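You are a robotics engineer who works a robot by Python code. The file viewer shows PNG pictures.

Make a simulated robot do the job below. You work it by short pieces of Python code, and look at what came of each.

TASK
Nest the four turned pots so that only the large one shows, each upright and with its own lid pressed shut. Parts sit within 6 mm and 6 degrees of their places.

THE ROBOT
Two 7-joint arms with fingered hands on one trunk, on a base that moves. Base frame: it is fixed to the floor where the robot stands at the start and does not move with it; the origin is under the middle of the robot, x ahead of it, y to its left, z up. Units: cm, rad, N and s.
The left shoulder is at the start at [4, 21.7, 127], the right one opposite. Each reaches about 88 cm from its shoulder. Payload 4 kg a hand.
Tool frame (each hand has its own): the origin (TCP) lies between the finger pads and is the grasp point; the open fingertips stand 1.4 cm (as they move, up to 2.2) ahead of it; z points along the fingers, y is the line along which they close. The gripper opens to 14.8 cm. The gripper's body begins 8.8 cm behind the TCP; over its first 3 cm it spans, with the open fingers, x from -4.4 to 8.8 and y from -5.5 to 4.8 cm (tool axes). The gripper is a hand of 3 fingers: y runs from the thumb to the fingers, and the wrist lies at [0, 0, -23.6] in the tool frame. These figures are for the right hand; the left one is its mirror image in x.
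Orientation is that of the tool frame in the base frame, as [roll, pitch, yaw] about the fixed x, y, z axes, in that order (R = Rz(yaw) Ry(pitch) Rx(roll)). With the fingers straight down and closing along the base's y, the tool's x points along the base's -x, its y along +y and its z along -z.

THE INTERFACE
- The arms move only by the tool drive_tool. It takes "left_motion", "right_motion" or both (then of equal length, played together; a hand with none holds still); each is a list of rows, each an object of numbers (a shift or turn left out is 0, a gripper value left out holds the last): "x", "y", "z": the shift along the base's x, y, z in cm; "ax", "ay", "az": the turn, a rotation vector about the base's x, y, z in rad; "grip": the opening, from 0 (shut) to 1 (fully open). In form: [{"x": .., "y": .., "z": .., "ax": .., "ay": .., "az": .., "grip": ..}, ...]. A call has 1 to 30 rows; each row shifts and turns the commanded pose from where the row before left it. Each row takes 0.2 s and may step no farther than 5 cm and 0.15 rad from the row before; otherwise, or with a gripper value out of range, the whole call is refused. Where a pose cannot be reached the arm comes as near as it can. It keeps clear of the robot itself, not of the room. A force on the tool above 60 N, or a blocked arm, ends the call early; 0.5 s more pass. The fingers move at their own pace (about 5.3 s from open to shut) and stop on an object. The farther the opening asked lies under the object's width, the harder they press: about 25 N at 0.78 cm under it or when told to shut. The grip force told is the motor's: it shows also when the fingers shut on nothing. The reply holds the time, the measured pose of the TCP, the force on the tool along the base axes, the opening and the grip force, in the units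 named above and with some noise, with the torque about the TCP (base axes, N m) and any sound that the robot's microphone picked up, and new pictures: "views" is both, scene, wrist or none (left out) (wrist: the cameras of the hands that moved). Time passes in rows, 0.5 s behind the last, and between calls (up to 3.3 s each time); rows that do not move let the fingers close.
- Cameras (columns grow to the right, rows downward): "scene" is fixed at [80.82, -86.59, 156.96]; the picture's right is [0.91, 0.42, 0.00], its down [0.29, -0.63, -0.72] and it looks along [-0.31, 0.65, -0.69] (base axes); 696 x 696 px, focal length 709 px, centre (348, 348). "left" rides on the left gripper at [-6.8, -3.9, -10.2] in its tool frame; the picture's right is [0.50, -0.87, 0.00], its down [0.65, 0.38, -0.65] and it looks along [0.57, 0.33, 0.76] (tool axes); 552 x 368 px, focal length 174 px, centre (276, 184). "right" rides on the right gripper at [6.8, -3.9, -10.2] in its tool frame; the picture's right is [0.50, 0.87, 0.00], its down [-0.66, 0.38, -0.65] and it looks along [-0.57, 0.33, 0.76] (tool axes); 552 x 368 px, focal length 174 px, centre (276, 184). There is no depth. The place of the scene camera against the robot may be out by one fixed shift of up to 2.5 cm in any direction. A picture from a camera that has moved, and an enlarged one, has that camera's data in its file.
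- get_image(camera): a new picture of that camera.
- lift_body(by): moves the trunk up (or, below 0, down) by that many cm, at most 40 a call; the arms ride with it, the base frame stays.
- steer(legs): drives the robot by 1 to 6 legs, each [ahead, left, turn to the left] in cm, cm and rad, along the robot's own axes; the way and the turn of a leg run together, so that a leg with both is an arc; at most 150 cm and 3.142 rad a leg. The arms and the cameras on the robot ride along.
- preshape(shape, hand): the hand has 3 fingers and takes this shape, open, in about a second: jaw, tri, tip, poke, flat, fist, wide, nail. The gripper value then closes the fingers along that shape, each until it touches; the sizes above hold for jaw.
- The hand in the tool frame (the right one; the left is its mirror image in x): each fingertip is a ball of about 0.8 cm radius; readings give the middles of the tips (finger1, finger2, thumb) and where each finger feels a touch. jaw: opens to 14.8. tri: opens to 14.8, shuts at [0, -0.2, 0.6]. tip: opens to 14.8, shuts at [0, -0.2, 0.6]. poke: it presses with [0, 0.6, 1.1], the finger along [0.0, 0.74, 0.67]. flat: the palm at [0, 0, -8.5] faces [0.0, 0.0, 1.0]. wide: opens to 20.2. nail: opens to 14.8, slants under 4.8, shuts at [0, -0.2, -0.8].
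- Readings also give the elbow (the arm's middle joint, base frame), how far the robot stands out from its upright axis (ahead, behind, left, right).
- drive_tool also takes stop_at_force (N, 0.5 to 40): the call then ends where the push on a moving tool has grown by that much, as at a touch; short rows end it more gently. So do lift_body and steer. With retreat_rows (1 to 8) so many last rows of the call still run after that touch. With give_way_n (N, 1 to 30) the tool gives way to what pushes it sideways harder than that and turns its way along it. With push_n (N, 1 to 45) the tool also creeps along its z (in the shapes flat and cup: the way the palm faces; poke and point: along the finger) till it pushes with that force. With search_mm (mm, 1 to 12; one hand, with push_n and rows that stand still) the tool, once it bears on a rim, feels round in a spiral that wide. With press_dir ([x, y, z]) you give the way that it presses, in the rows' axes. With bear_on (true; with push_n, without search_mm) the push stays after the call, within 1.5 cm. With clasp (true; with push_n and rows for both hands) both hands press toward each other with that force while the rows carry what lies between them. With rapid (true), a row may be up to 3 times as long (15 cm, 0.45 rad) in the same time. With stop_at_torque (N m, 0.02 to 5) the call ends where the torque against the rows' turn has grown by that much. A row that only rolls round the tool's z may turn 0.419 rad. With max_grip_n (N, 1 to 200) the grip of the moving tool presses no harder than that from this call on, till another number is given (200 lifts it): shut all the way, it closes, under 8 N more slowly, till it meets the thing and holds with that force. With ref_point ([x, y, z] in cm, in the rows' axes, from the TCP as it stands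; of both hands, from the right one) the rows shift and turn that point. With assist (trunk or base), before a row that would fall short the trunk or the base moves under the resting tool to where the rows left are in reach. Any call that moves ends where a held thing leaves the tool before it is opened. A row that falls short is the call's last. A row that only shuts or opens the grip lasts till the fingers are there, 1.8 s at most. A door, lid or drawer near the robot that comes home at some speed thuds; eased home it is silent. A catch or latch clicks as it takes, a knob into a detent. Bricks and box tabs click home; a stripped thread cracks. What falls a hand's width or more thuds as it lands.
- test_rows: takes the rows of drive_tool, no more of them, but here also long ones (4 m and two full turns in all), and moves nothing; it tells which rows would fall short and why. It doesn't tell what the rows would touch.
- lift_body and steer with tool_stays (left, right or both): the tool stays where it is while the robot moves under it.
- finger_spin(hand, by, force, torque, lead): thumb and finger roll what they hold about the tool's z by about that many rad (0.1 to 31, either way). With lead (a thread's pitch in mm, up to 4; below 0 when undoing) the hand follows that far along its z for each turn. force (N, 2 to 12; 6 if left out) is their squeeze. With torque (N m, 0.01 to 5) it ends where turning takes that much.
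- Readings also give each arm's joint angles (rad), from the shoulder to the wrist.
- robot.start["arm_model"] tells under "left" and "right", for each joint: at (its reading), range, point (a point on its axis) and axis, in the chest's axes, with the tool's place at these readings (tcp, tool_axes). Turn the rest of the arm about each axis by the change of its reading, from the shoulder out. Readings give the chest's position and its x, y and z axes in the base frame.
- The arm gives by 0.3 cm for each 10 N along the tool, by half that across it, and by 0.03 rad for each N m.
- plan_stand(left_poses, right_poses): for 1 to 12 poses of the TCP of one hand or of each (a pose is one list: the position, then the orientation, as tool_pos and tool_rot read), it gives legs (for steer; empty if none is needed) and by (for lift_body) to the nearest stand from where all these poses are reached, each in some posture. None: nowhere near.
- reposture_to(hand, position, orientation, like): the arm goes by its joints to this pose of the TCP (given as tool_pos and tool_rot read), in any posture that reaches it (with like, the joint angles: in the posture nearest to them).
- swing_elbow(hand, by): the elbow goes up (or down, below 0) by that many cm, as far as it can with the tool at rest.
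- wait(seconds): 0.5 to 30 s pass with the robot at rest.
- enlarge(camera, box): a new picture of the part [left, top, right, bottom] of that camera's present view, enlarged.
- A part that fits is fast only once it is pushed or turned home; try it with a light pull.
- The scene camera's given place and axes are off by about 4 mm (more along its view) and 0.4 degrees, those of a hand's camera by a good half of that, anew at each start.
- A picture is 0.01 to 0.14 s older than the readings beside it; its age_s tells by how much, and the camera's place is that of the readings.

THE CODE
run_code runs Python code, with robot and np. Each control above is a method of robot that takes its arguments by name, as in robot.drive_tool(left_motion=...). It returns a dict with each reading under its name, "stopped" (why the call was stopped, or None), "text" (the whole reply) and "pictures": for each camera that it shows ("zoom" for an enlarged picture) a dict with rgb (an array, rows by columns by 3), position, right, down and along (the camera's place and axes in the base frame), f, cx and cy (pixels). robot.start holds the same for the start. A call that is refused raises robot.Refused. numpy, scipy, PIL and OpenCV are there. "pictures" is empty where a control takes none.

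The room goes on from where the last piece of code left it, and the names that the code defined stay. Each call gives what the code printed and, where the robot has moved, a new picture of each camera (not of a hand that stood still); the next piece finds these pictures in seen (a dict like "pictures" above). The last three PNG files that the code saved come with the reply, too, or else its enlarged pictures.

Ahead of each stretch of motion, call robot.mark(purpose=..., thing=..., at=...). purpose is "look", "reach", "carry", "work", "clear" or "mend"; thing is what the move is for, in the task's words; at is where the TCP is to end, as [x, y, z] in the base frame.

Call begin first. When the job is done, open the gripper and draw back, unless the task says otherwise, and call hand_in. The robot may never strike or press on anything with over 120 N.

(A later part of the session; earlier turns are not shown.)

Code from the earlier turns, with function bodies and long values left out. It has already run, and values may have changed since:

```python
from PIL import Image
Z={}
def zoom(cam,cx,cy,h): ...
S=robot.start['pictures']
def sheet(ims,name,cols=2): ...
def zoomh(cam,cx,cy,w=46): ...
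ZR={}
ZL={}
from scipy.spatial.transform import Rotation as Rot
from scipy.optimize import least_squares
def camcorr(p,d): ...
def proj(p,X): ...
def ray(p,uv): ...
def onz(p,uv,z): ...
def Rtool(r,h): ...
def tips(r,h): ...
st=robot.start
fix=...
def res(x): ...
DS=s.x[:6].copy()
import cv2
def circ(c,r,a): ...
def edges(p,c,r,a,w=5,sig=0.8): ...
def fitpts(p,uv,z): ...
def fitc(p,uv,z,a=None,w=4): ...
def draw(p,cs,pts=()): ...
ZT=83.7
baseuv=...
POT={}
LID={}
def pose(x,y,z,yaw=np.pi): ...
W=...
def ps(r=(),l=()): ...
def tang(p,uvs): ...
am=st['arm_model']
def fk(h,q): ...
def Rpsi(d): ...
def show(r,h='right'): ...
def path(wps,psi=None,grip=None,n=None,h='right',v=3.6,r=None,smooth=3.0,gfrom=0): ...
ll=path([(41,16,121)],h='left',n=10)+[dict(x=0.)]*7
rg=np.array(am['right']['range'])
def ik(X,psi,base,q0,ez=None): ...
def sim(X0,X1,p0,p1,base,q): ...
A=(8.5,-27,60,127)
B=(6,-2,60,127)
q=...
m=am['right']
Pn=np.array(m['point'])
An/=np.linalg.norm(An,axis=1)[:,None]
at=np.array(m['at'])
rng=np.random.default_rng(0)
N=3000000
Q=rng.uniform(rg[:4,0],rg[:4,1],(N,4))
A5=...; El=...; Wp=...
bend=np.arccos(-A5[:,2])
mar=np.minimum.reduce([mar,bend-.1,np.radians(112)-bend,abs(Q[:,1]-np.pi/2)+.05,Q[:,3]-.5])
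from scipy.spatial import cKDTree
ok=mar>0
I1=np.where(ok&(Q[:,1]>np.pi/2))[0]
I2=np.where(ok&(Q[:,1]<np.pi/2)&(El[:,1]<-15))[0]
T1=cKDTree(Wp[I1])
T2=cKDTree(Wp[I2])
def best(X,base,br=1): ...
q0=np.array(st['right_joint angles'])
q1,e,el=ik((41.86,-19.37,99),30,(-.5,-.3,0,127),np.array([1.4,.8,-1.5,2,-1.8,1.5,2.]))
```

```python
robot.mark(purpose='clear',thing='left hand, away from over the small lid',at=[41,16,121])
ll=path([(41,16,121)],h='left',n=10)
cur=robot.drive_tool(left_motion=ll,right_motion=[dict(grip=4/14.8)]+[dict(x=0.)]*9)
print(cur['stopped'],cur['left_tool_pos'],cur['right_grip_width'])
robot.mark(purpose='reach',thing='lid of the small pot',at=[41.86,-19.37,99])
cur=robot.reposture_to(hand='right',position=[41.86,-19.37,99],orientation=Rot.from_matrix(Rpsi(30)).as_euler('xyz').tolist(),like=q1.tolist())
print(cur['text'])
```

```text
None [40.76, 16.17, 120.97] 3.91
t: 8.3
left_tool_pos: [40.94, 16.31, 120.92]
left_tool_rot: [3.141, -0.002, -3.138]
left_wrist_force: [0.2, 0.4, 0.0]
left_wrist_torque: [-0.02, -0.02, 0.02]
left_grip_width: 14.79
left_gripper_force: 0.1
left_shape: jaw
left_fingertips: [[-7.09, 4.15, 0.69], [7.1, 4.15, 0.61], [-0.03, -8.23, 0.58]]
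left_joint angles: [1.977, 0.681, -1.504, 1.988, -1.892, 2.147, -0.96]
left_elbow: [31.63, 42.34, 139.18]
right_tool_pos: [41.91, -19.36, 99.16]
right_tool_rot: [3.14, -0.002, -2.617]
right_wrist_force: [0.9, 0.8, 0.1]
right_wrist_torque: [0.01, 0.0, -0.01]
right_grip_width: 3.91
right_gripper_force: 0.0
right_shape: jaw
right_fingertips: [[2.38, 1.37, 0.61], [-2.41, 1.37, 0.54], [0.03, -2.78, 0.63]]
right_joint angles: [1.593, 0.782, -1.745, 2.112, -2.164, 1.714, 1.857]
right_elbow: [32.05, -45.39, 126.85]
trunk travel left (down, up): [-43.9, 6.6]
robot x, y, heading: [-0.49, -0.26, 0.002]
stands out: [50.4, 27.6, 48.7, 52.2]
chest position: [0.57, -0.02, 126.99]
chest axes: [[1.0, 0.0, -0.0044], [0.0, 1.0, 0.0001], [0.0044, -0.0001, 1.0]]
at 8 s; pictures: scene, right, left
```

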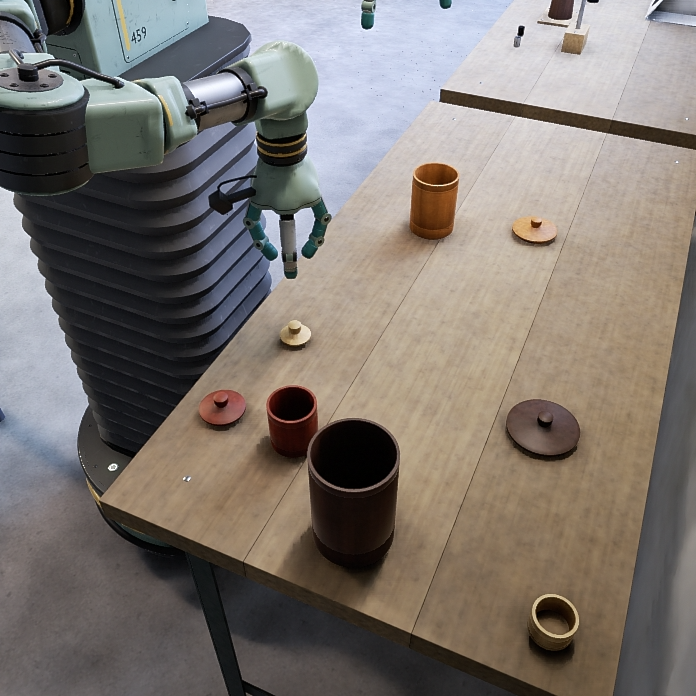

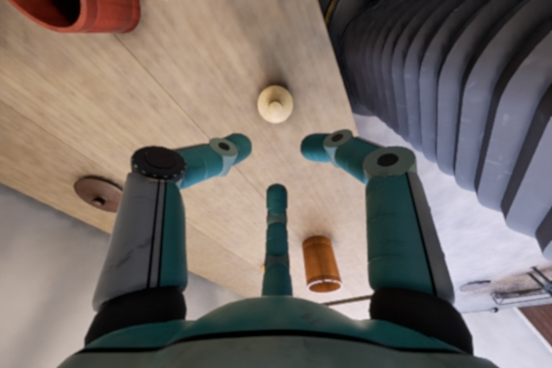

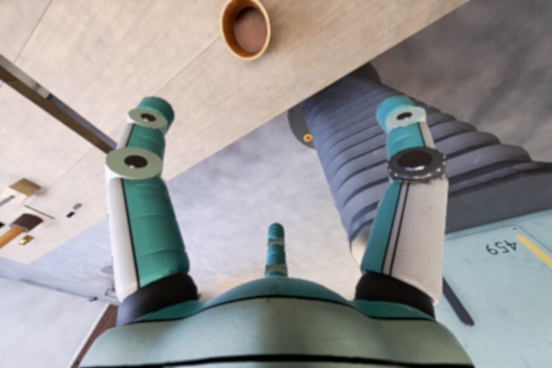

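```python
def zs(X,h=58):
    u=proj(camcorr(S['scene'],DS),X);u=np.clip(u,h,696-h);return zoom('scene',float(u[0]),float(u[1]),h)
def zh(X,w=46,cam='right'):
    p=robot.get_image(camera=cam)['pictures'][cam];u=proj(p,X)
    return zoomh(cam,float(np.clip(u[0],w,552-w)),float(np.clip(u[1],w*2/3,368-w*2/3)),w)
V1=dict(r=cur,s=zs((41.9,-19.4,102)),l1=zh((41.86,-19.37,85.5)),p3=zh((50,16.7,90),50),l4=zh((79.5,-21.5,85)),Lp3=zh((50,16.7,94),54,'left'),tips=zoomh('right',276,170,100))
Image.fromarray(draw(camcorr(V1['s'],DS),[],tips(cur,'right'))).resize((1392,1392)).save('s1.png')
sheet([draw(V1['l1'],[LID['l1'][:2],((41.86,-19.37,86.6),.955)]),draw(V1['p3'],[POT['p3'][:2]]),draw(V1['l4'],[LID['l4'][:2]]),draw(V1['Lp3'],[POT['p3'][:2]]),draw(V1['tips'],[],tips(cur,'right'))],'s2.png')
```

```text
at 8 s; pictures: s1.png, s2.png
```

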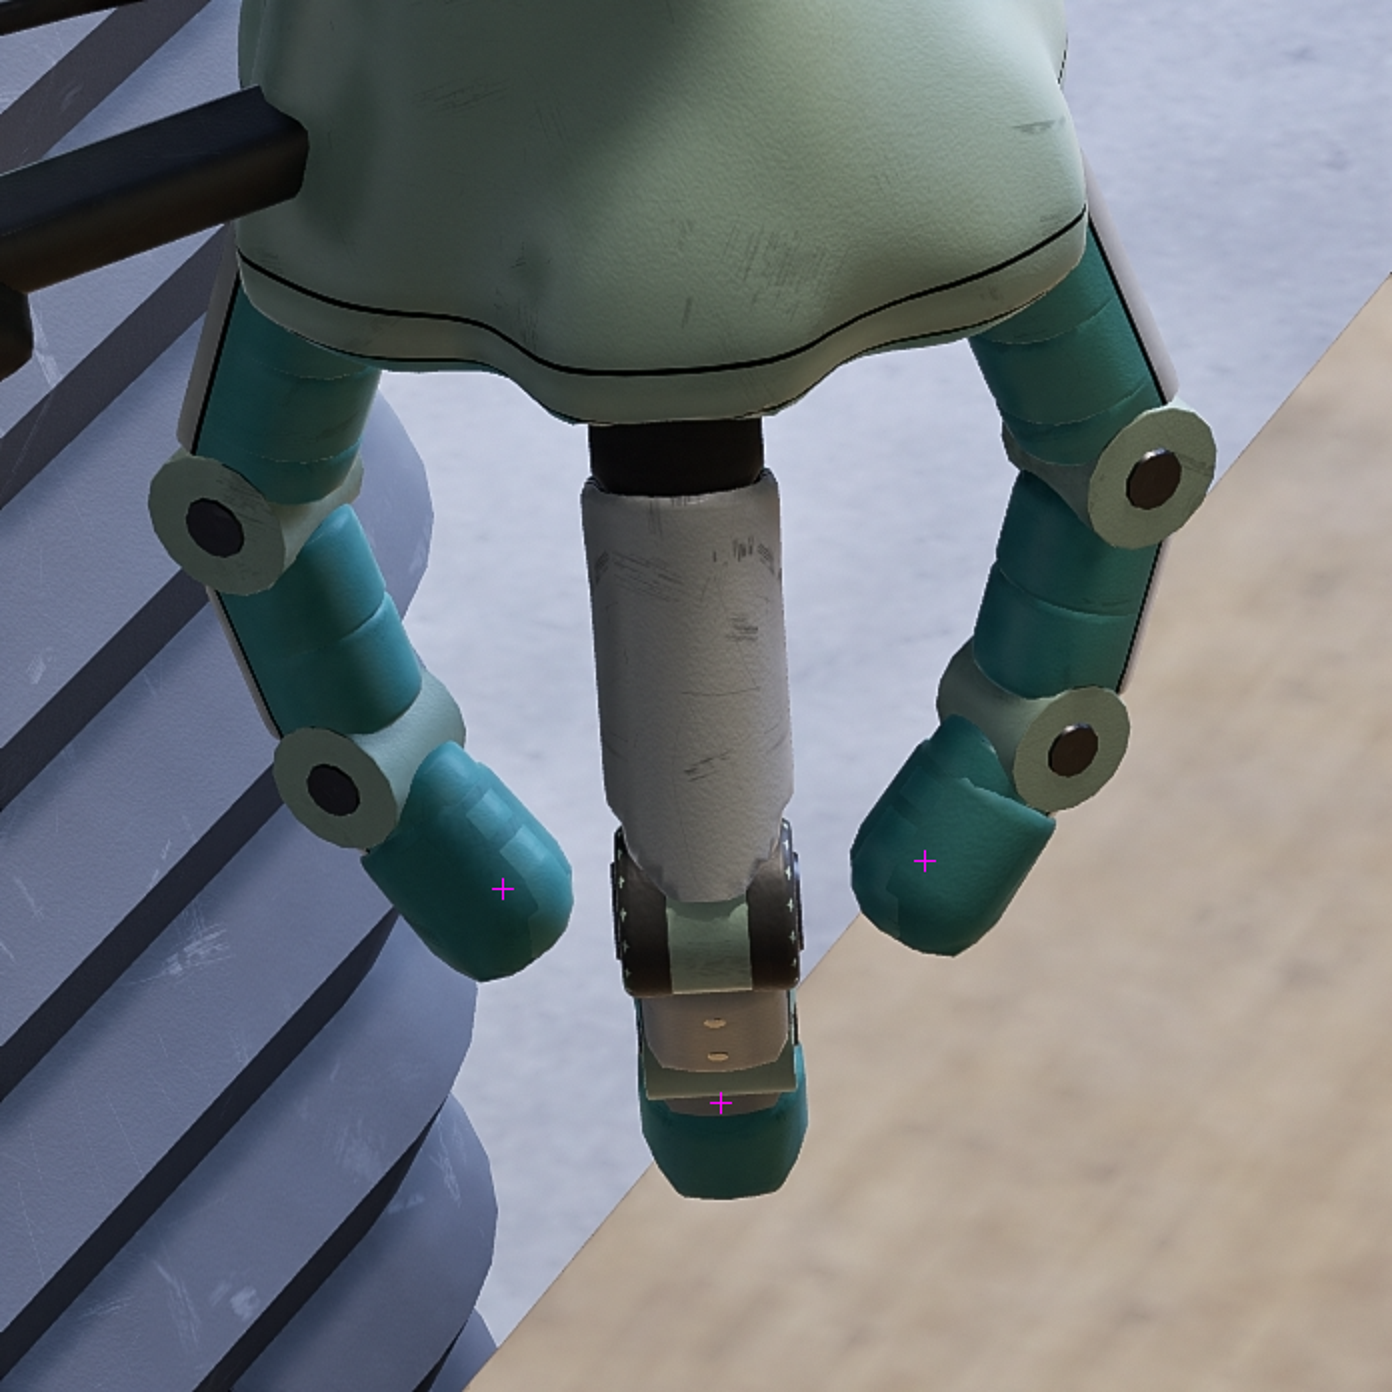

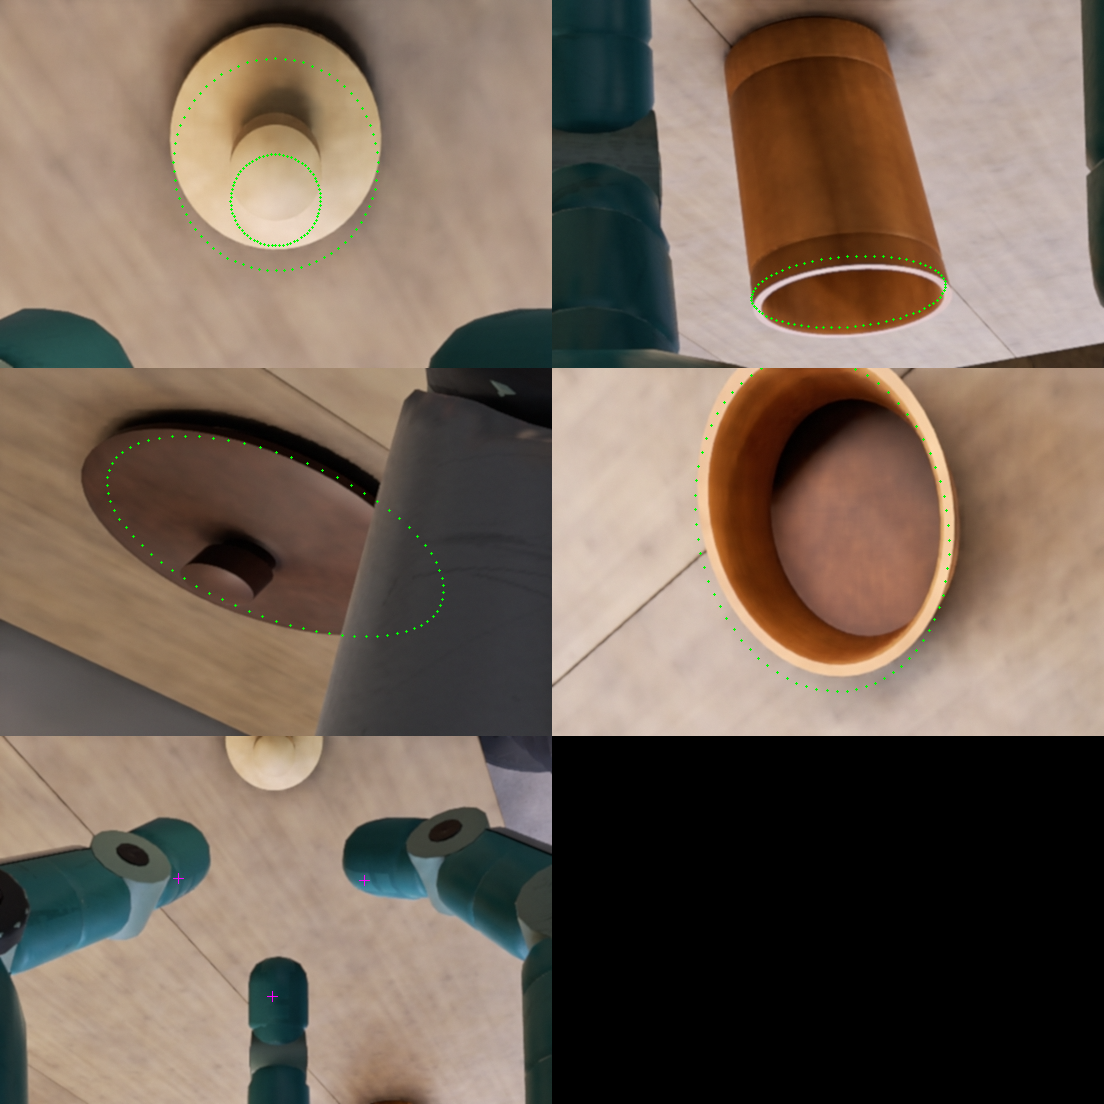

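```python
def camloc(p,d):
    B=np.stack([p['right'],p['down'],p['along']],1)
    return camcorr(p,np.r_[B@d[:3],B@d[3:6]])
def ell_edges(p,uv,z,a=None,w=6):
    c,r,m,e=fitc(p,uv,z,a,w)
    X=onz(p,e,z);d=abs(np.linalg.norm(X[:,:2]-c[:2],axis=1)-r)
    return e[d<max(4*m,.03)]
OBS=[] # (cam, shot, picture, object, feature, edge points)
def clean(p,e,z):
    c,r,m=fitpts(p,e,z);X=onz(p,e,z);return e[abs(np.linalg.norm(X[:,:2]-c[:2],axis=1)-r)<max(4*m,.02)]
for n in POT: OBS.append(('s',0,Z[n],n,'rim',clean(camcorr(Z[n],DS),POT[n][2],POT[n][0][2])))
for n in LID:
    OBS.append(('s',0,Z[n],n,'edge',clean(camcorr(Z[n],DS),LID[n][2],84.7)));OBS.append(('s',0,Z[n],n,'knob',clean(camcorr(Z[n],DS),LID[n][3],86.6)))
new=[('r',1,V1['l1'],'l1','edge',[(170,140),(381,140),(276,27),(276,249)],84.7),
('r',1,V1['p3'],'p3','rim',[(201,308),(396,290),(298,265),(300,336),(240,276),(360,322)],94.3),
('l',2,V1['Lp3'],'p3','rim',[(146,130),(402,170),(292,308),(200,255),(375,50),(175,25)],94.45),
('r',3,ZR['c'],'l1','edge',[(290,225),(397,207),(355,173),(322,259),(310,190)],84.7),
('r',3,ZR['b'],'l2','edge',[(272,95),(395,78),(341,28),(325,146)],84.7),
('r',3,ZR['b'],'p2','rim',[(157,311),(275,305),(216,262),(216,355)],90.6),
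('r',3,ZR['a'],'p4','rim',[(167,268),(378,287),(265,213),(278,344)],98.3),
('l',4,ZL['a'],'l3','edge',[(141,100),(195,44),(405,255),(348,319),(330,112),(215,255)],84.7),
('l',4,ZL['c'],'l1','edge',[(212,203),(342,177),(290,113),(264,268)],84.7)]
ims=[]
def inimg(p,e):
    H,Wd=p['rgb'].shape[:2];return e[(e[:,0]>5)&(e[:,0]<Wd-5)&(e[:,1]>5)&(e[:,1]<H-5)]
def dots(p,e,im=None):
    im=p['rgb'].copy() if im is None else im
    for u in e: cv2.circle(im,(int(u[0]),int(u[1])),1,(0,255,255),-1)
    return im
for c,sh,p,n,ft,uv,z in new:
    e=inimg(p,ell_edges(p,uv,z,w=3));OBS.append((c,sh,p,n,ft,e));ims.append(dots(p,e))
sheet(ims,'s1.png',3)
T1_=tips(cur,'right')
FIX=[('s',0,p,uv,X,8) for p,uv,X in fix]+[('s',0,V1['s'],uv,X,4) for uv,X in zip([(245,448.5),(466.5,436),(362,557.5)],T1_)]+[('r',1,V1['tips'],uv,X,3) for uv,X in zip([(383,122),(278,251),(171,121)],T1_)]
PAR=dict(s=DS.copy(),r=np.zeros(6),l=np.zeros(6),zt=np.array([ZT]),dim=np.array([2.31,.8,3.1,3.82,1.0,1.9,.955]))
for n in POT:PAR[n]=POT[n][0][:2].copy()
for n in LID:PAR[n]=LID[n][0][:2].copy()
def feat(P,n,ft):
    i=int(n[1])-1;R1,dR,H1,dH,hl,hk,rk=P['dim'];zt=P['zt'][0]
    z,r={'rim':(zt+H1+i*dH,R1+i*dR),'base':(zt+.2,R1+i*dR),'edge':(zt+hl,R1+i*dR),'knob':(zt+hl+hk,rk)}[ft]
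    return np.r_[P[n],z],r
def cres(p,c,r,e):
    X=onz(p,e,c[2]);a=np.arctan2(X[:,1]-c[1],X[:,0]-c[0]);u=proj(p,circ(c,r,a));t=proj(p,circ(c,r,a+1e-3))-u;t/=np.linalg.norm(t,axis=1)[:,None]
    return (e-u)[:,0]*t[:,1]-(e-u)[:,1]*t[:,0]
for n in baseuv: OBS.append(('s',0,Z[n],n,'base',np.array(baseuv[n],float)))
EXTRA=[]
def CC(c,p,P=None,sh=None):
    P=P or PAR
    return camcorr(p,P['s']) if c=='s' else camloc(p,P[c]+P.get('sh%s'%sh,0))
def bundle():
    for o in OBS+FIX:
        if o[0]!='s':PAR.setdefault('sh%s'%o[1],np.zeros(6))
    ks=list(PAR);ix=np.cumsum([0]+[len(PAR[k]) for k in ks]);un=lambda x:{k:x[ix[i]:ix[i+1]] for i,k in enumerate(ks)}
    def f(x,rep=False):
        P=un(x);o=[]
        for c,sh,p,n,ft,e in OBS:
            e=e[::3] if len(e)>30 else e
            d=cres(CC(c,p,P,sh),*feat(P,n,ft),e);o.append(d*np.sqrt(min(1,5/len(e)))/(2 if ft=='base' else .6 if c=='s' else 1))
            if rep and c!='s':print(c,sh,n,ft,np.sqrt((d**2).mean()).round(2),end='; ')
        for c,sh,p,uv,X,sg in FIX:
            d=proj(CC(c,p,P),X)-uv;o.append(d/sg)
            if rep:print(c,d.round(1),end=' ')
        o+=[P['s']/np.repeat([1.5,.007],3),P['r']/np.repeat([.3,.005],3),P['l']/np.repeat([.3,.005],3),(P['dim'][4:5]-1)/.3]
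        o+=[P[k]/np.repeat([.04,.0012],3) for k in ks if k.startswith('sh')]+[np.atleast_1d(g(P)) for g in EXTRA]
        return np.concatenate(o)
    s_=least_squares(f,np.concatenate([PAR[k] for k in ks]),loss='soft_l1',x_scale='jac');f(s_.x,True);print()
    PAR.update(un(s_.x));sd=un(np.sqrt(np.diag(np.linalg.pinv(s_.jac.T@s_.jac))))
    for k in ks:
        if not k.startswith('sh'):print(k,PAR[k].round(4 if len(k)==1 else 3),sd[k].round(3))
np.set_printoptions(suppress=True,linewidth=160)
bundle()
```

```text
r 1 l1 edge 0.48; r 1 p3 rim 1.39; l 2 p3 rim 3.84; r 3 l1 edge 0.5; r 3 l2 edge 0.48; r 3 p2 rim 0.59; r 3 p4 rim 0.43; l 4 l3 edge 0.64; l 4 l1 edge 0.77; s [-0.9 -1.2] s [-7.5  5.5] s [5.1 3.5] s [1.5 5.7] s [-2.2  6.7] s [ 1.2 -0.3] s [-9.  -1.8] s [-5.6 -2.7] r [-6.1  2. ] r [-1.8  0.7] r [4.3 1.9] 
s [ 0.7188  0.1675 -1.3135  0.0035  0.0029 -0.0054] [0.216 0.151 0.162 0.001 0.001 0.002]
r [-0.1157  0.2897  0.9387 -0.0023 -0.0002  0.0031] [0.08  0.062 0.101 0.002 0.003 0.002]
l [-0.1911  0.4799 -0.1274  0.0022  0.0011  0.002 ] [0.189 0.232 0.216 0.005 0.003 0.003]
zt [83.9] [0.12]
dim [2.305 0.799 3.108 3.798 0.891 1.897 0.953] [0.007 0.003 0.037 0.02  0.051 0.01  0.004]
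p1 [ 86.55  -47.608] [0.153 0.136]
p2 [ 50.808 -36.337] [0.073 0.084]
p3 [50.344 16.757] [0.119 0.175]
p4 [ 63.292 -45.541] [0.1   0.099]
l1 [ 41.968 -19.271] [0.068 0.088]
l2 [ 39.807 -36.025] [0.069 0.077]
l3 [67.462 22.759] [0.132 0.197]
l4 [ 79.496 -21.524] [0.113 0.143]
at 8 s; pictures: s1.png
```

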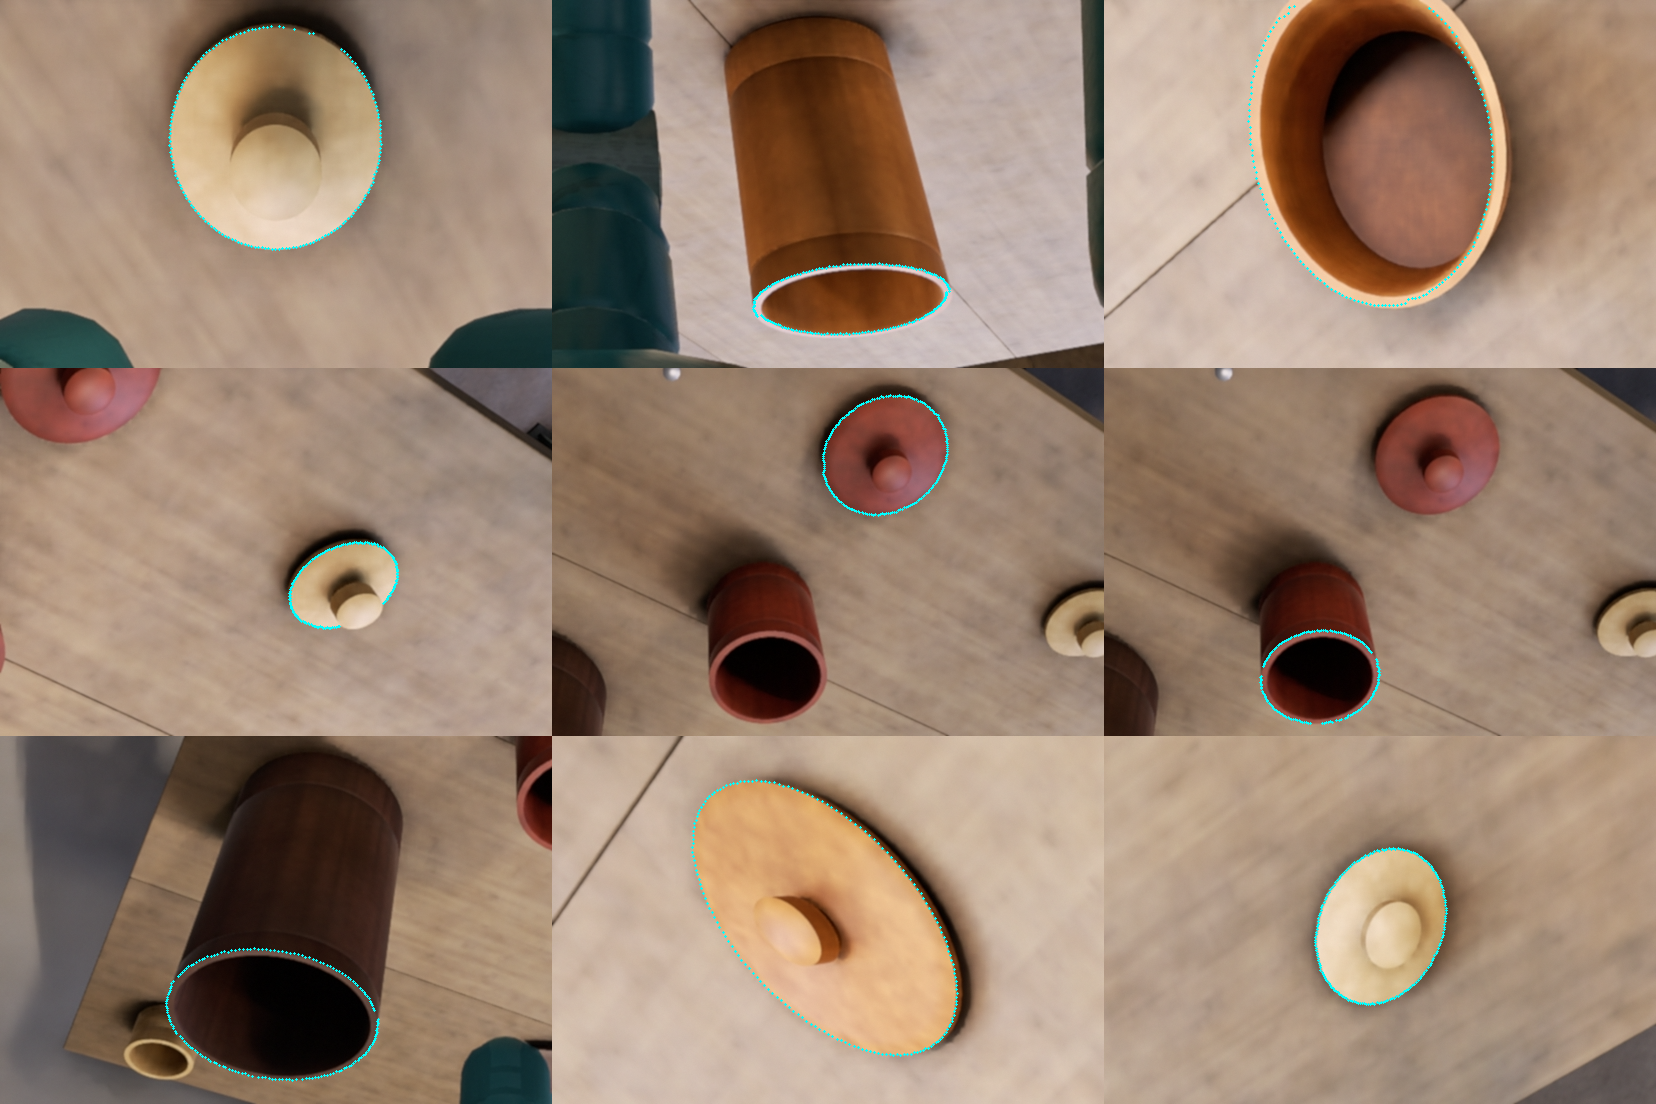

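```python
OBS[:]=[o for o in OBS if not(o[0]=='l' and o[1]==2)]
def go(wps,psi=None,grip=None,n=None,v=3.6,smooth=3.0,gfrom=0,hold=0,**kw):
    global cur
    rows=path(wps,psi,grip,n,v=v,smooth=smooth,gfrom=gfrom)+[dict(x=0.)]*hold
    cur=robot.drive_tool(right_motion=rows,**kw);brief();return cur
def brief():
    print('\n'.join(l for l in cur['text'].split('\n') if not l.startswith(('left_','stands','chest','right_shape'))));print('--')
robot.mark(purpose='reach',thing='lid of the small pot',at=[41.97,-19.27,87.0])
go([(41.97,-19.27,89.3)],psi=30,grip=3.4,n=6)
V2=dict(r=cur,s=zs((41.9,-19.4,90)),l1=zh((41.97,-19.27,85.0),60))
p=CC('r',V2['l1'])
sheet([draw(CC('s',V2['s']),[feat(PAR,'l1','edge')],tips(cur,'right')),draw(p,[feat(PAR,'l1','edge'),feat(PAR,'l1','knob')],tips(cur,'right'))],'s1.png')
```

```text
t: 9.8
right_tool_pos: [42.04, -19.26, 89.19]
right_tool_rot: [3.14, -0.002, -2.617]
right_wrist_force: [-0.5, -1.1, -0.4]
right_wrist_torque: [0.03, 0.01, 0.01]
right_grip_width: 3.39
right_gripper_force: 0.0
right_fingertips: [[2.27, 1.28, 0.61], [-2.21, 1.35, 0.61], [-0.02, -2.48, 0.61]]
right_joint angles: [1.381, 0.747, -1.798, 2.014, -2.321, 1.566, 1.906]
right_elbow: [31.83, -44.49, 120.87]
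right joints allow a turn about the tool's z of: [1.571, -5.236]
trunk travel left (down, up): [-43.9, 6.6]
robot x, y, heading: [-0.49, -0.26, 0.002]
--
at 10 s; pictures: scene, right, s1.png
```

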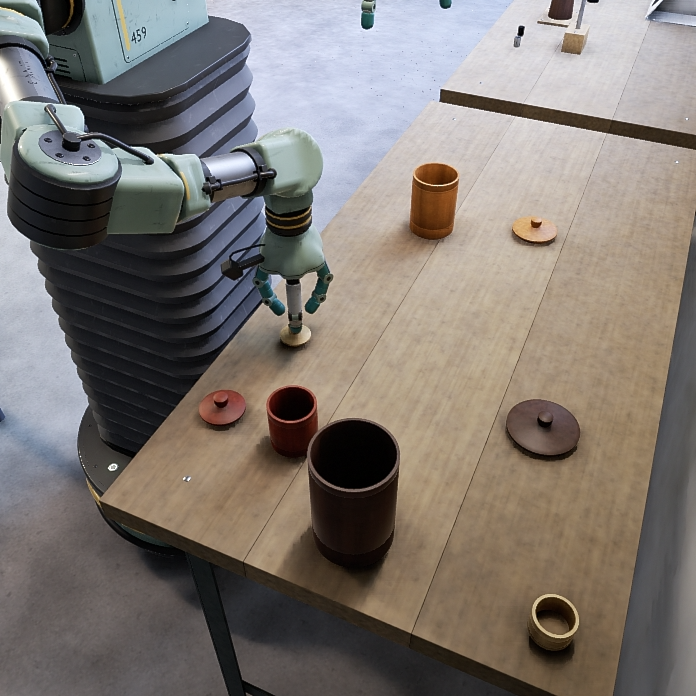

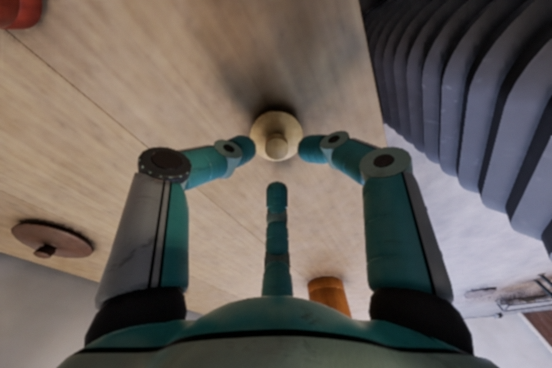

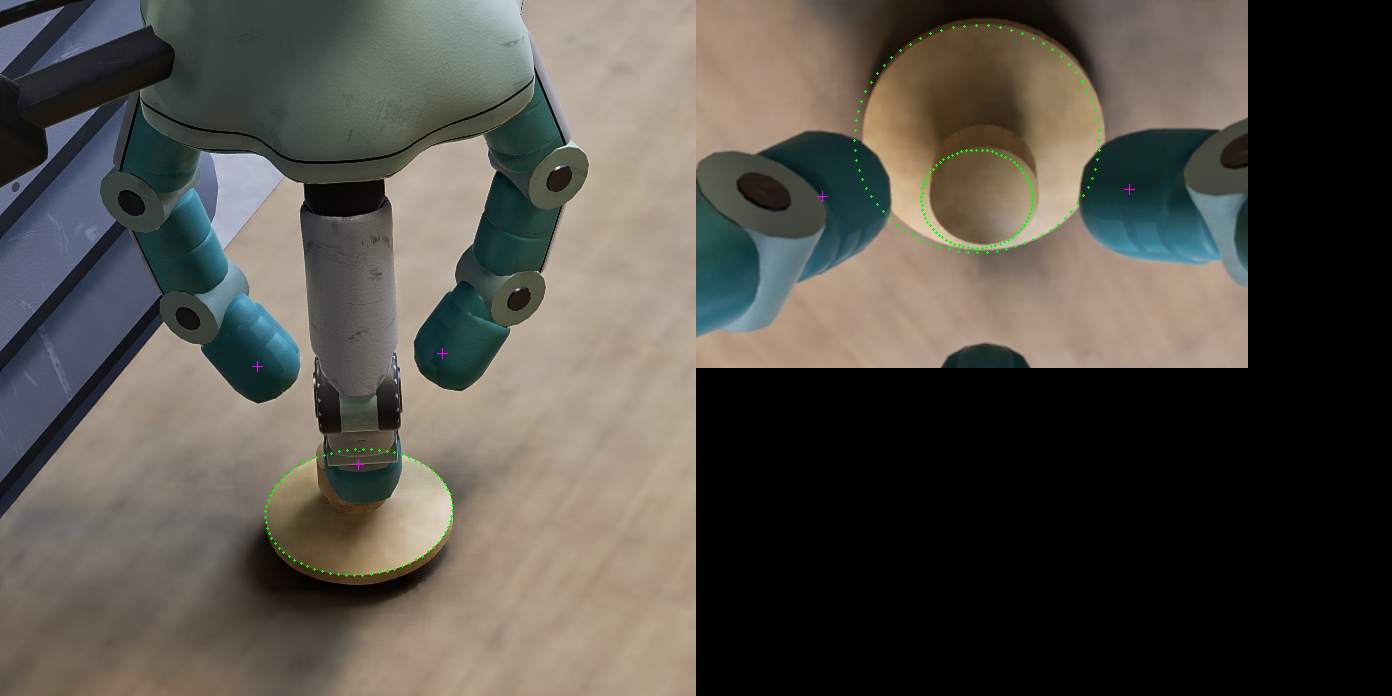

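```python
def auto(p,c,r,a=None,w=5):
    if a is None:a=np.linspace(0,2*np.pi,180,endpoint=False)
    z=c[2]
    for ww in (w,4,2.5):
        e,g=edges(p,c,r,a,ww);e=inimg(p,e);c,r,m=fitpts(p,e,z)
    return clean(p,e,z),c,r
p=V2['l1']
e1=ell_edges(p,[(167,135),(409,135),(288,24),(288,249),(225,232)],84.7,w=2);e2=ell_edges(p,[(234,196),(343,196),(288,147),(288,244)],86.6,w=2)
OBS+=[('r',5,p,'l1','edge',clean(p,e1,84.7)),('r',5,p,'l1','knob',clean(p,e2,86.6))]
V2['l4']=zh((79.5,-21.5,85),54);q=CC('r',V2['l4'])
e3,c,r=auto(q,*feat(PAR,'l4','edge'));print(c,r)
sheet([dots(p,np.r_[e1,e2]),dots(q,e3,draw(q,[feat(PAR,'l4','edge')]))],'s1.png')
bundle()
```

```text
[ 79.05326198 -21.47724653  84.79096557] 4.796563059262563
r 1 l1 edge 0.4; r 1 p3 rim 1.62; r 3 l1 edge 0.5; r 3 l2 edge 0.43; r 3 p2 rim 0.32; r 3 p4 rim 0.31; l 4 l3 edge 0.53; l 4 l1 edge 0.43; r 5 l1 edge 0.44; r 5 l1 knob 0.38; s [ 1.  -0.8] s [-4.   5.7] s [2.5 3.1] s [1.8 5. ] s [-4.5  7.3] s [ 3.5 -0.7] s [-6.6 -1.9] s [-3.8 -2.8] r [-6.7  1.8] r [-1.8 -0.3] r [5.2 1.3] 
s [ 0.9266  0.3549 -1.2381  0.0022  0.0032 -0.0019] [0.205 0.143 0.154 0.001 0.001 0.002]
r [-0.1161  0.3384  0.856  -0.0004 -0.0002  0.0014] [0.077 0.05  0.091 0.002 0.002 0.002]
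l [-0.1394  0.1845  0.0689 -0.0022  0.0003 -0.0012] [0.181 0.186 0.163 0.004 0.003 0.003]
zt [83.906] [0.115]
dim [2.307 0.799 3.097 3.807 0.819 1.899 0.953] [0.006 0.003 0.037 0.019 0.05  0.009 0.004]
p1 [ 86.605 -47.479] [0.146 0.129]
p2 [ 50.815 -36.332] [0.07  0.081]
p3 [50.204 16.644] [0.111 0.17 ]
p4 [ 63.34  -45.492] [0.095 0.094]
l1 [ 41.888 -19.251] [0.063 0.082]
l2 [ 39.769 -36.015] [0.064 0.073]
l3 [67.269 22.803] [0.126 0.182]
l4 [ 79.456 -21.384] [0.108 0.135]
at 10 s; pictures: s1.png
```

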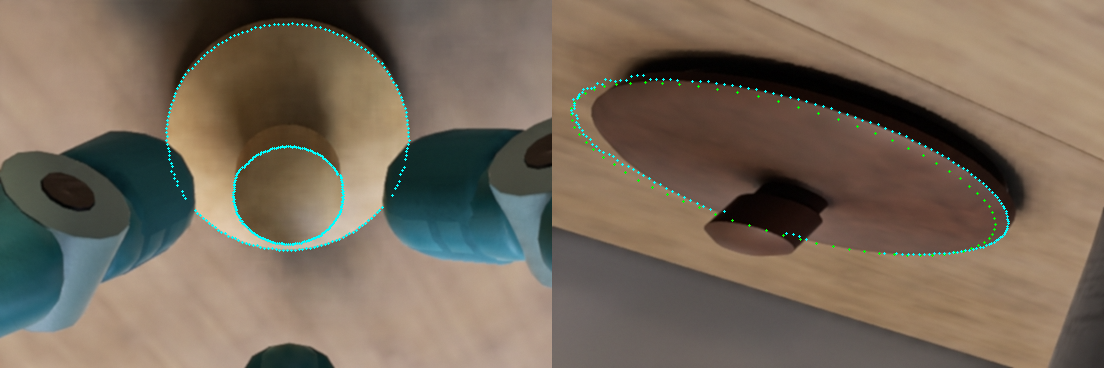

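```python
def proj(p,X):
    X=np.asarray(X,float)-p['position'];z=X@p['along'];x=(X@p['right'])/z;y=(X@p['down'])/z
    k=1+p.get('df',0)+p.get('k1',0)*(x*x+y*y)
    return np.stack([p['cx']+p['f']*x*k,p['cy']+p['f']*y*k],-1)
def ray(p,uv):
    uv=np.asarray(uv,float);x0=x=(uv[...,0:1]-p['cx'])/p['f'];y0=y=(uv[...,1:2]-p['cy'])/p['f']
    if 'df' in p:
        for _ in range(4):
            k=1+p['df']+p['k1']*(x*x+y*y);x=x0/k;y=y0/k
    return p['along']+x*p['right']+y*p['down']
def CC(c,p,P=None,sh=None):
    P=P or PAR
    q=camcorr(p,P['s']) if c=='s' else camloc(p,P[c]+P.get('sh%s'%sh,0))
    q['df'],q['k1']=P['lens'+c];return q
for c in 'srl':PAR['lens'+c]=np.zeros(2)
e3=ell_edges(V2['l4'],[(39,112),(55,86),(120,76),(250,94),(380,145),(456,218),(435,246),(370,255),(300,247),(130,195),(70,155)],84.7,w=3)
OBS.append(('r',5,V2['l4'],'l4','edge',e3))
e4=np.array([(81,104),(90,77),(125,63),(200,64),(300,94),(110,163),(170,210),(280,258),(330,266)],float)
OBS.append(('r',1,V1['l4'],'l4','edge',e4))
for LS in (1e-5,.01):
    EXTRA[:]=[lambda P:np.r_[P['lenss'],P['lensr'],P['lensl']]/LS]
    bundle();print()
sheet([dots(V2['l4'],e3),draw(CC('r',V1['l4']),[feat(PAR,'l4','edge')])],'s1.png')
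```

```text
r 1 l1 edge 0.48; r 1 p3 rim 1.7; r 3 l1 edge 0.49; r 3 l2 edge 0.43; r 3 p2 rim 0.3; r 3 p4 rim 0.31; l 4 l3 edge 0.53; l 4 l1 edge 0.43; r 5 l1 edge 0.43; r 5 l1 knob 0.37; r 5 l4 edge 0.86; r 1 l4 edge 1.32; s [ 1.6 -0.9] s [-3.3  5.7] s [2.6 2.9] s [2.  4.7] s [-4.3  7.3] s [ 3.7 -0.8] s [-6.4 -2. ] s [-3.6 -2.9] r [-7.   1.7] r [-1.9 -0.4] r [5.2 1.2] 
s [ 0.9113  0.3657 -1.2272  0.0022  0.0028 -0.0017] [0.197 0.14  0.141 0.001 0.001 0.002]
r [-0.1043  0.3457  0.8455 -0.0002 -0.0008  0.0011] [0.074 0.048 0.087 0.002 0.002 0.002]
l [-0.1379  0.1866  0.0703 -0.0023  0.0004 -0.0015] [0.182 0.186 0.163 0.004 0.003 0.003]
zt [83.912] [0.115]
dim [2.307 0.799 3.094 3.809 0.808 1.9   0.953] [0.006 0.003 0.036 0.018 0.047 0.009 0.004]
p1 [ 86.608 -47.466] [0.137 0.128]
p2 [ 50.817 -36.334] [0.067 0.082]
p3 [50.199 16.63 ] [0.113 0.167]
p4 [ 63.339 -45.49 ] [0.089 0.095]
l1 [ 41.887 -19.251] [0.064 0.082]
l2 [ 39.77  -36.015] [0.062 0.072]
l3 [67.259 22.817] [0.126 0.181]
l4 [ 79.453 -21.365] [0.104 0.133]
lenss [ 0. -0.] [0. 0.]
lensr [-0.  0.] [0. 0.]
lensl [-0.  0.] [0. 0.]

r 1 l1 edge 0.46; r 1 p3 rim 1.71; r 3 l1 edge 0.49; r 3 l2 edge 0.45; r 3 p2 rim 0.29; r 3 p4 rim 0.32; l 4 l3 edge 0.45; l 4 l1 edge 0.38; r 5 l1 edge 0.42; r 5 l1 knob 0.37; r 5 l4 edge 0.7; r 1 l4 edge 1.33; s [ 1.7 -0.9] s [-3.2  5.7] s [3.1 2. ] s [2.2 4.1] s [-4.1  6.8] s [ 3.6 -1. ] s [-6.5 -2.1] s [-3.8 -3. ] r [-7.2  1.4] r [-2.4 -0.4] r [4.3 0.9] 
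s [ 0.9525  0.2837 -1.1724  0.0025  0.0028 -0.0016] [0.206 0.227 0.183 0.001 0.001 0.002]
r [-0.0855  0.3499  0.9018  0.0001 -0.0012  0.001 ] [0.078 0.048 0.137 0.002 0.002 0.002]
l [-0.0928  0.2343  0.0191 -0.0012 -0.0009 -0.0018] [0.19  0.196 0.249 0.004 0.003 0.003]
zt [83.903] [0.123]
dim [2.308 0.799 3.09  3.811 0.795 1.9   0.953] [0.007 0.003 0.037 0.02  0.051 0.01  0.004]
p1 [ 86.619 -47.459] [0.142 0.134]
p2 [ 50.819 -36.327] [0.067 0.083]
p3 [50.189 16.644] [0.114 0.182]
p4 [ 63.346 -45.491] [0.091 0.098]
l1 [ 41.88  -19.228] [0.066 0.087]
l2 [ 39.766 -35.999] [0.066 0.075]
l3 [67.242 22.856] [0.137 0.193]
l4 [ 79.454 -21.338] [0.113 0.133]
lenss [0.001 0.   ] [0.003 0.005]
lensr [-0.002  0.001] [0.004 0.001]
lensl [0.001 0.002] [0.006 0.002]
at 10 s; pictures: s1.png
```

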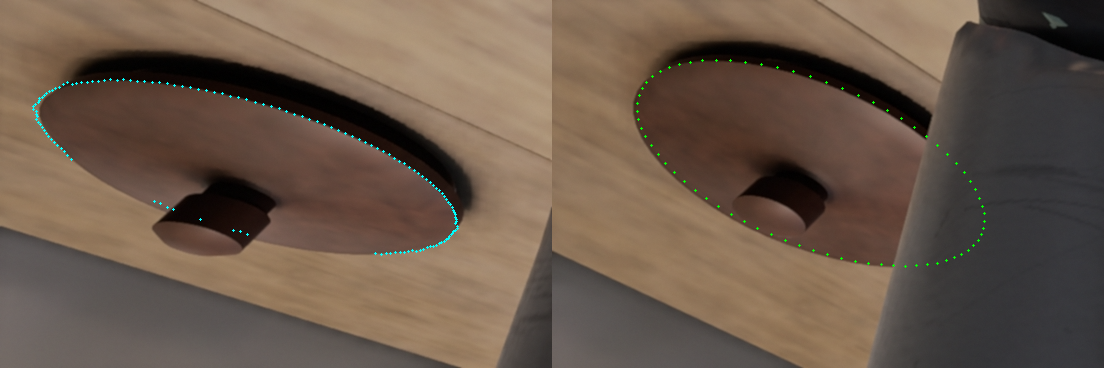

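```python
LS=1e-5
import io,contextlib
def qbundle():
    with contextlib.redirect_stdout(io.StringIO()): bundle()
qbundle()
robot.mark(purpose='reach',thing='lid of the small pot',at=[41.88,-19.25,86.88])
rows=path([(41.88,-19.25,86.88)],psi=30,n=4)+[dict(x=0.),dict(grip=0.),dict(x=0.),dict(x=0.)]
cur=robot.drive_tool(right_motion=rows,max_grip_n=20);brief()
V3=dict(r=cur,s=zs((41.9,-19.4,88)),l1=zh((41.9,-19.27,85.5),70))
sheet([draw(CC('s',V3['s']),[feat(PAR,'l1','edge')],tips(cur,'right')),draw(CC('r',V3['l1']),[feat(PAR,'l1','edge'),feat(PAR,'l1','knob')],tips(cur,'right'))],'s1.png')
```

```text
t: 12.7
right_tool_pos: [41.81, -19.26, 86.81]
right_tool_rot: [3.14, -0.002, -2.617]
right_wrist_force: [0.6, 0.5, 0.5]
right_mean force: [0.24, 0.05, 0.15]
right_wrist_torque: [0.0, 0.01, 0.02]
right_grip_width: 1.47
right_gripper_force: 20.0
right_fingertips: [[1.28, 0.63, 0.6], [-1.28, 0.83, 0.55], [0.05, -1.2, 0.5]]
right_touch: [[0.89, 0.52, 0.48], [-0.88, 0.63, 0.5], [-0.08, -0.71, 0.58]]
right_joint angles: [1.33, 0.74, -1.806, 1.986, -2.356, 1.531, 1.915]
right_elbow: [32.08, -44.11, 119.39]
right joints allow a turn about the tool's z of: [1.571, -5.236]
trunk travel left (down, up): [-43.9, 6.6]
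robot x, y, heading: [-0.49, -0.26, 0.002]
--
at 13 s; pictures: scene, right, s1.png
```

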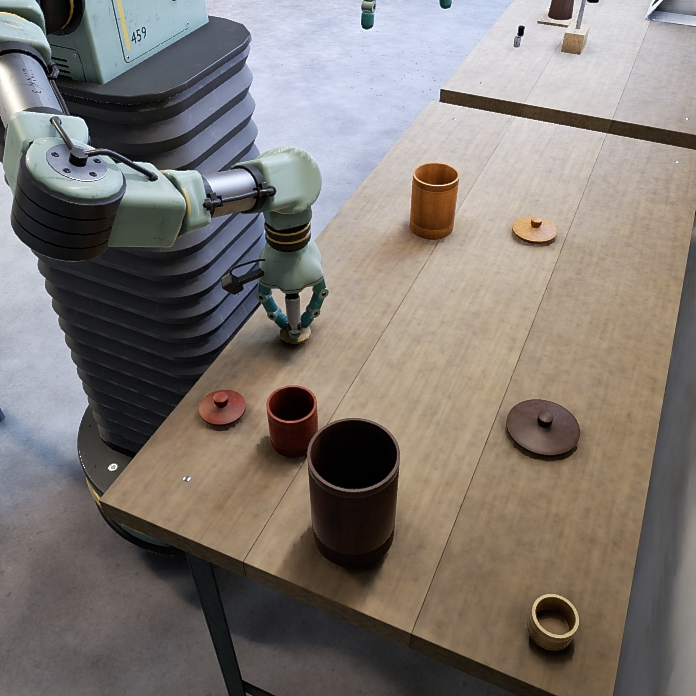

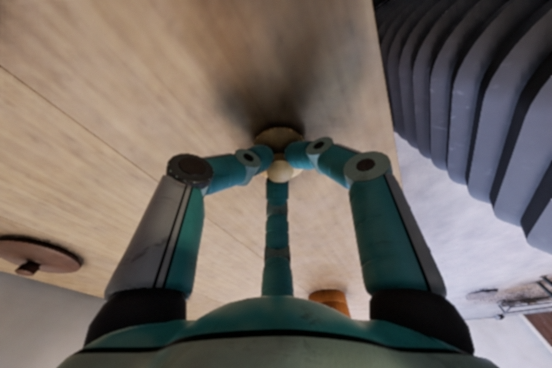

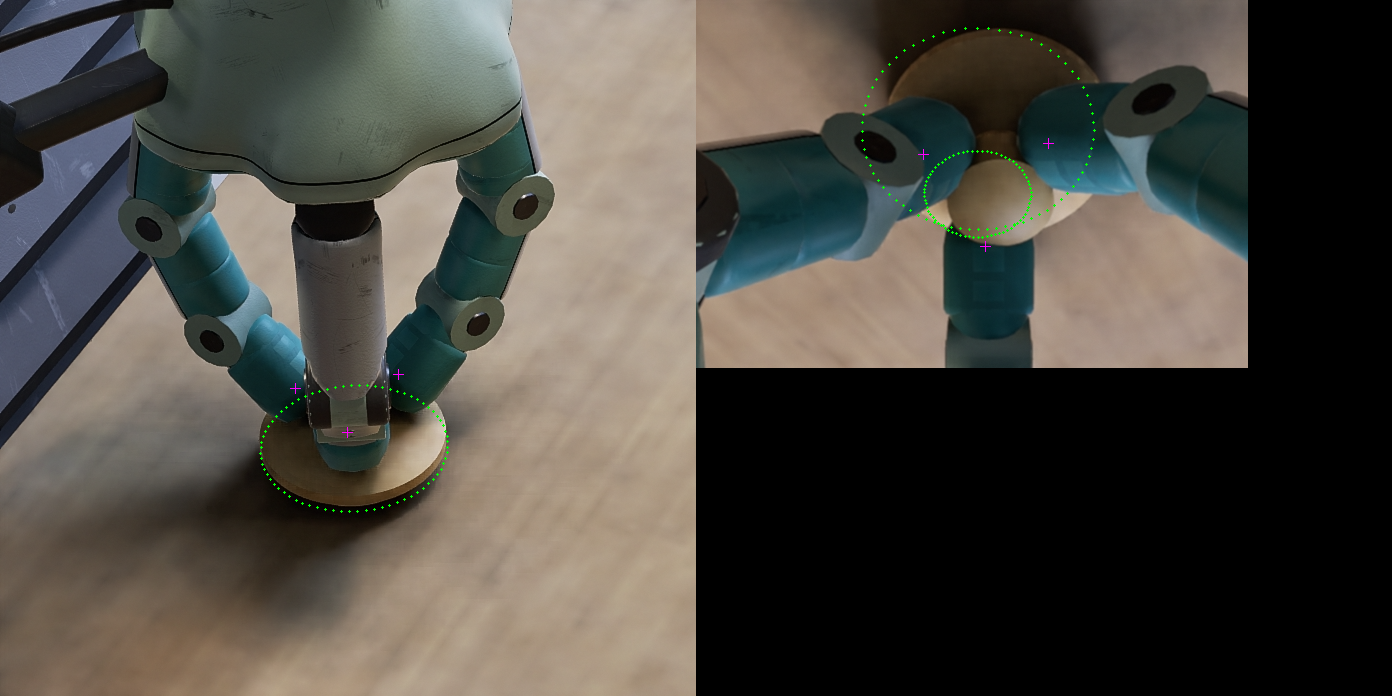

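```python
def bright(p,g=.6): return (255*(p['rgb']/255.)**g).astype(np.uint8)
a=bright(V3['s'])[340:540,240:470];b=bright(V3['l1'])[10:260,170:430]
sheet([cv2.resize(b,None,fx=4,fy=4,interpolation=cv2.INTER_CUBIC),cv2.resize(a,None,fx=4,fy=4,interpolation=cv2.INTER_CUBIC)],'s1.png')
```

```text
at 13 s; pictures: none, as the robot has not moved
```

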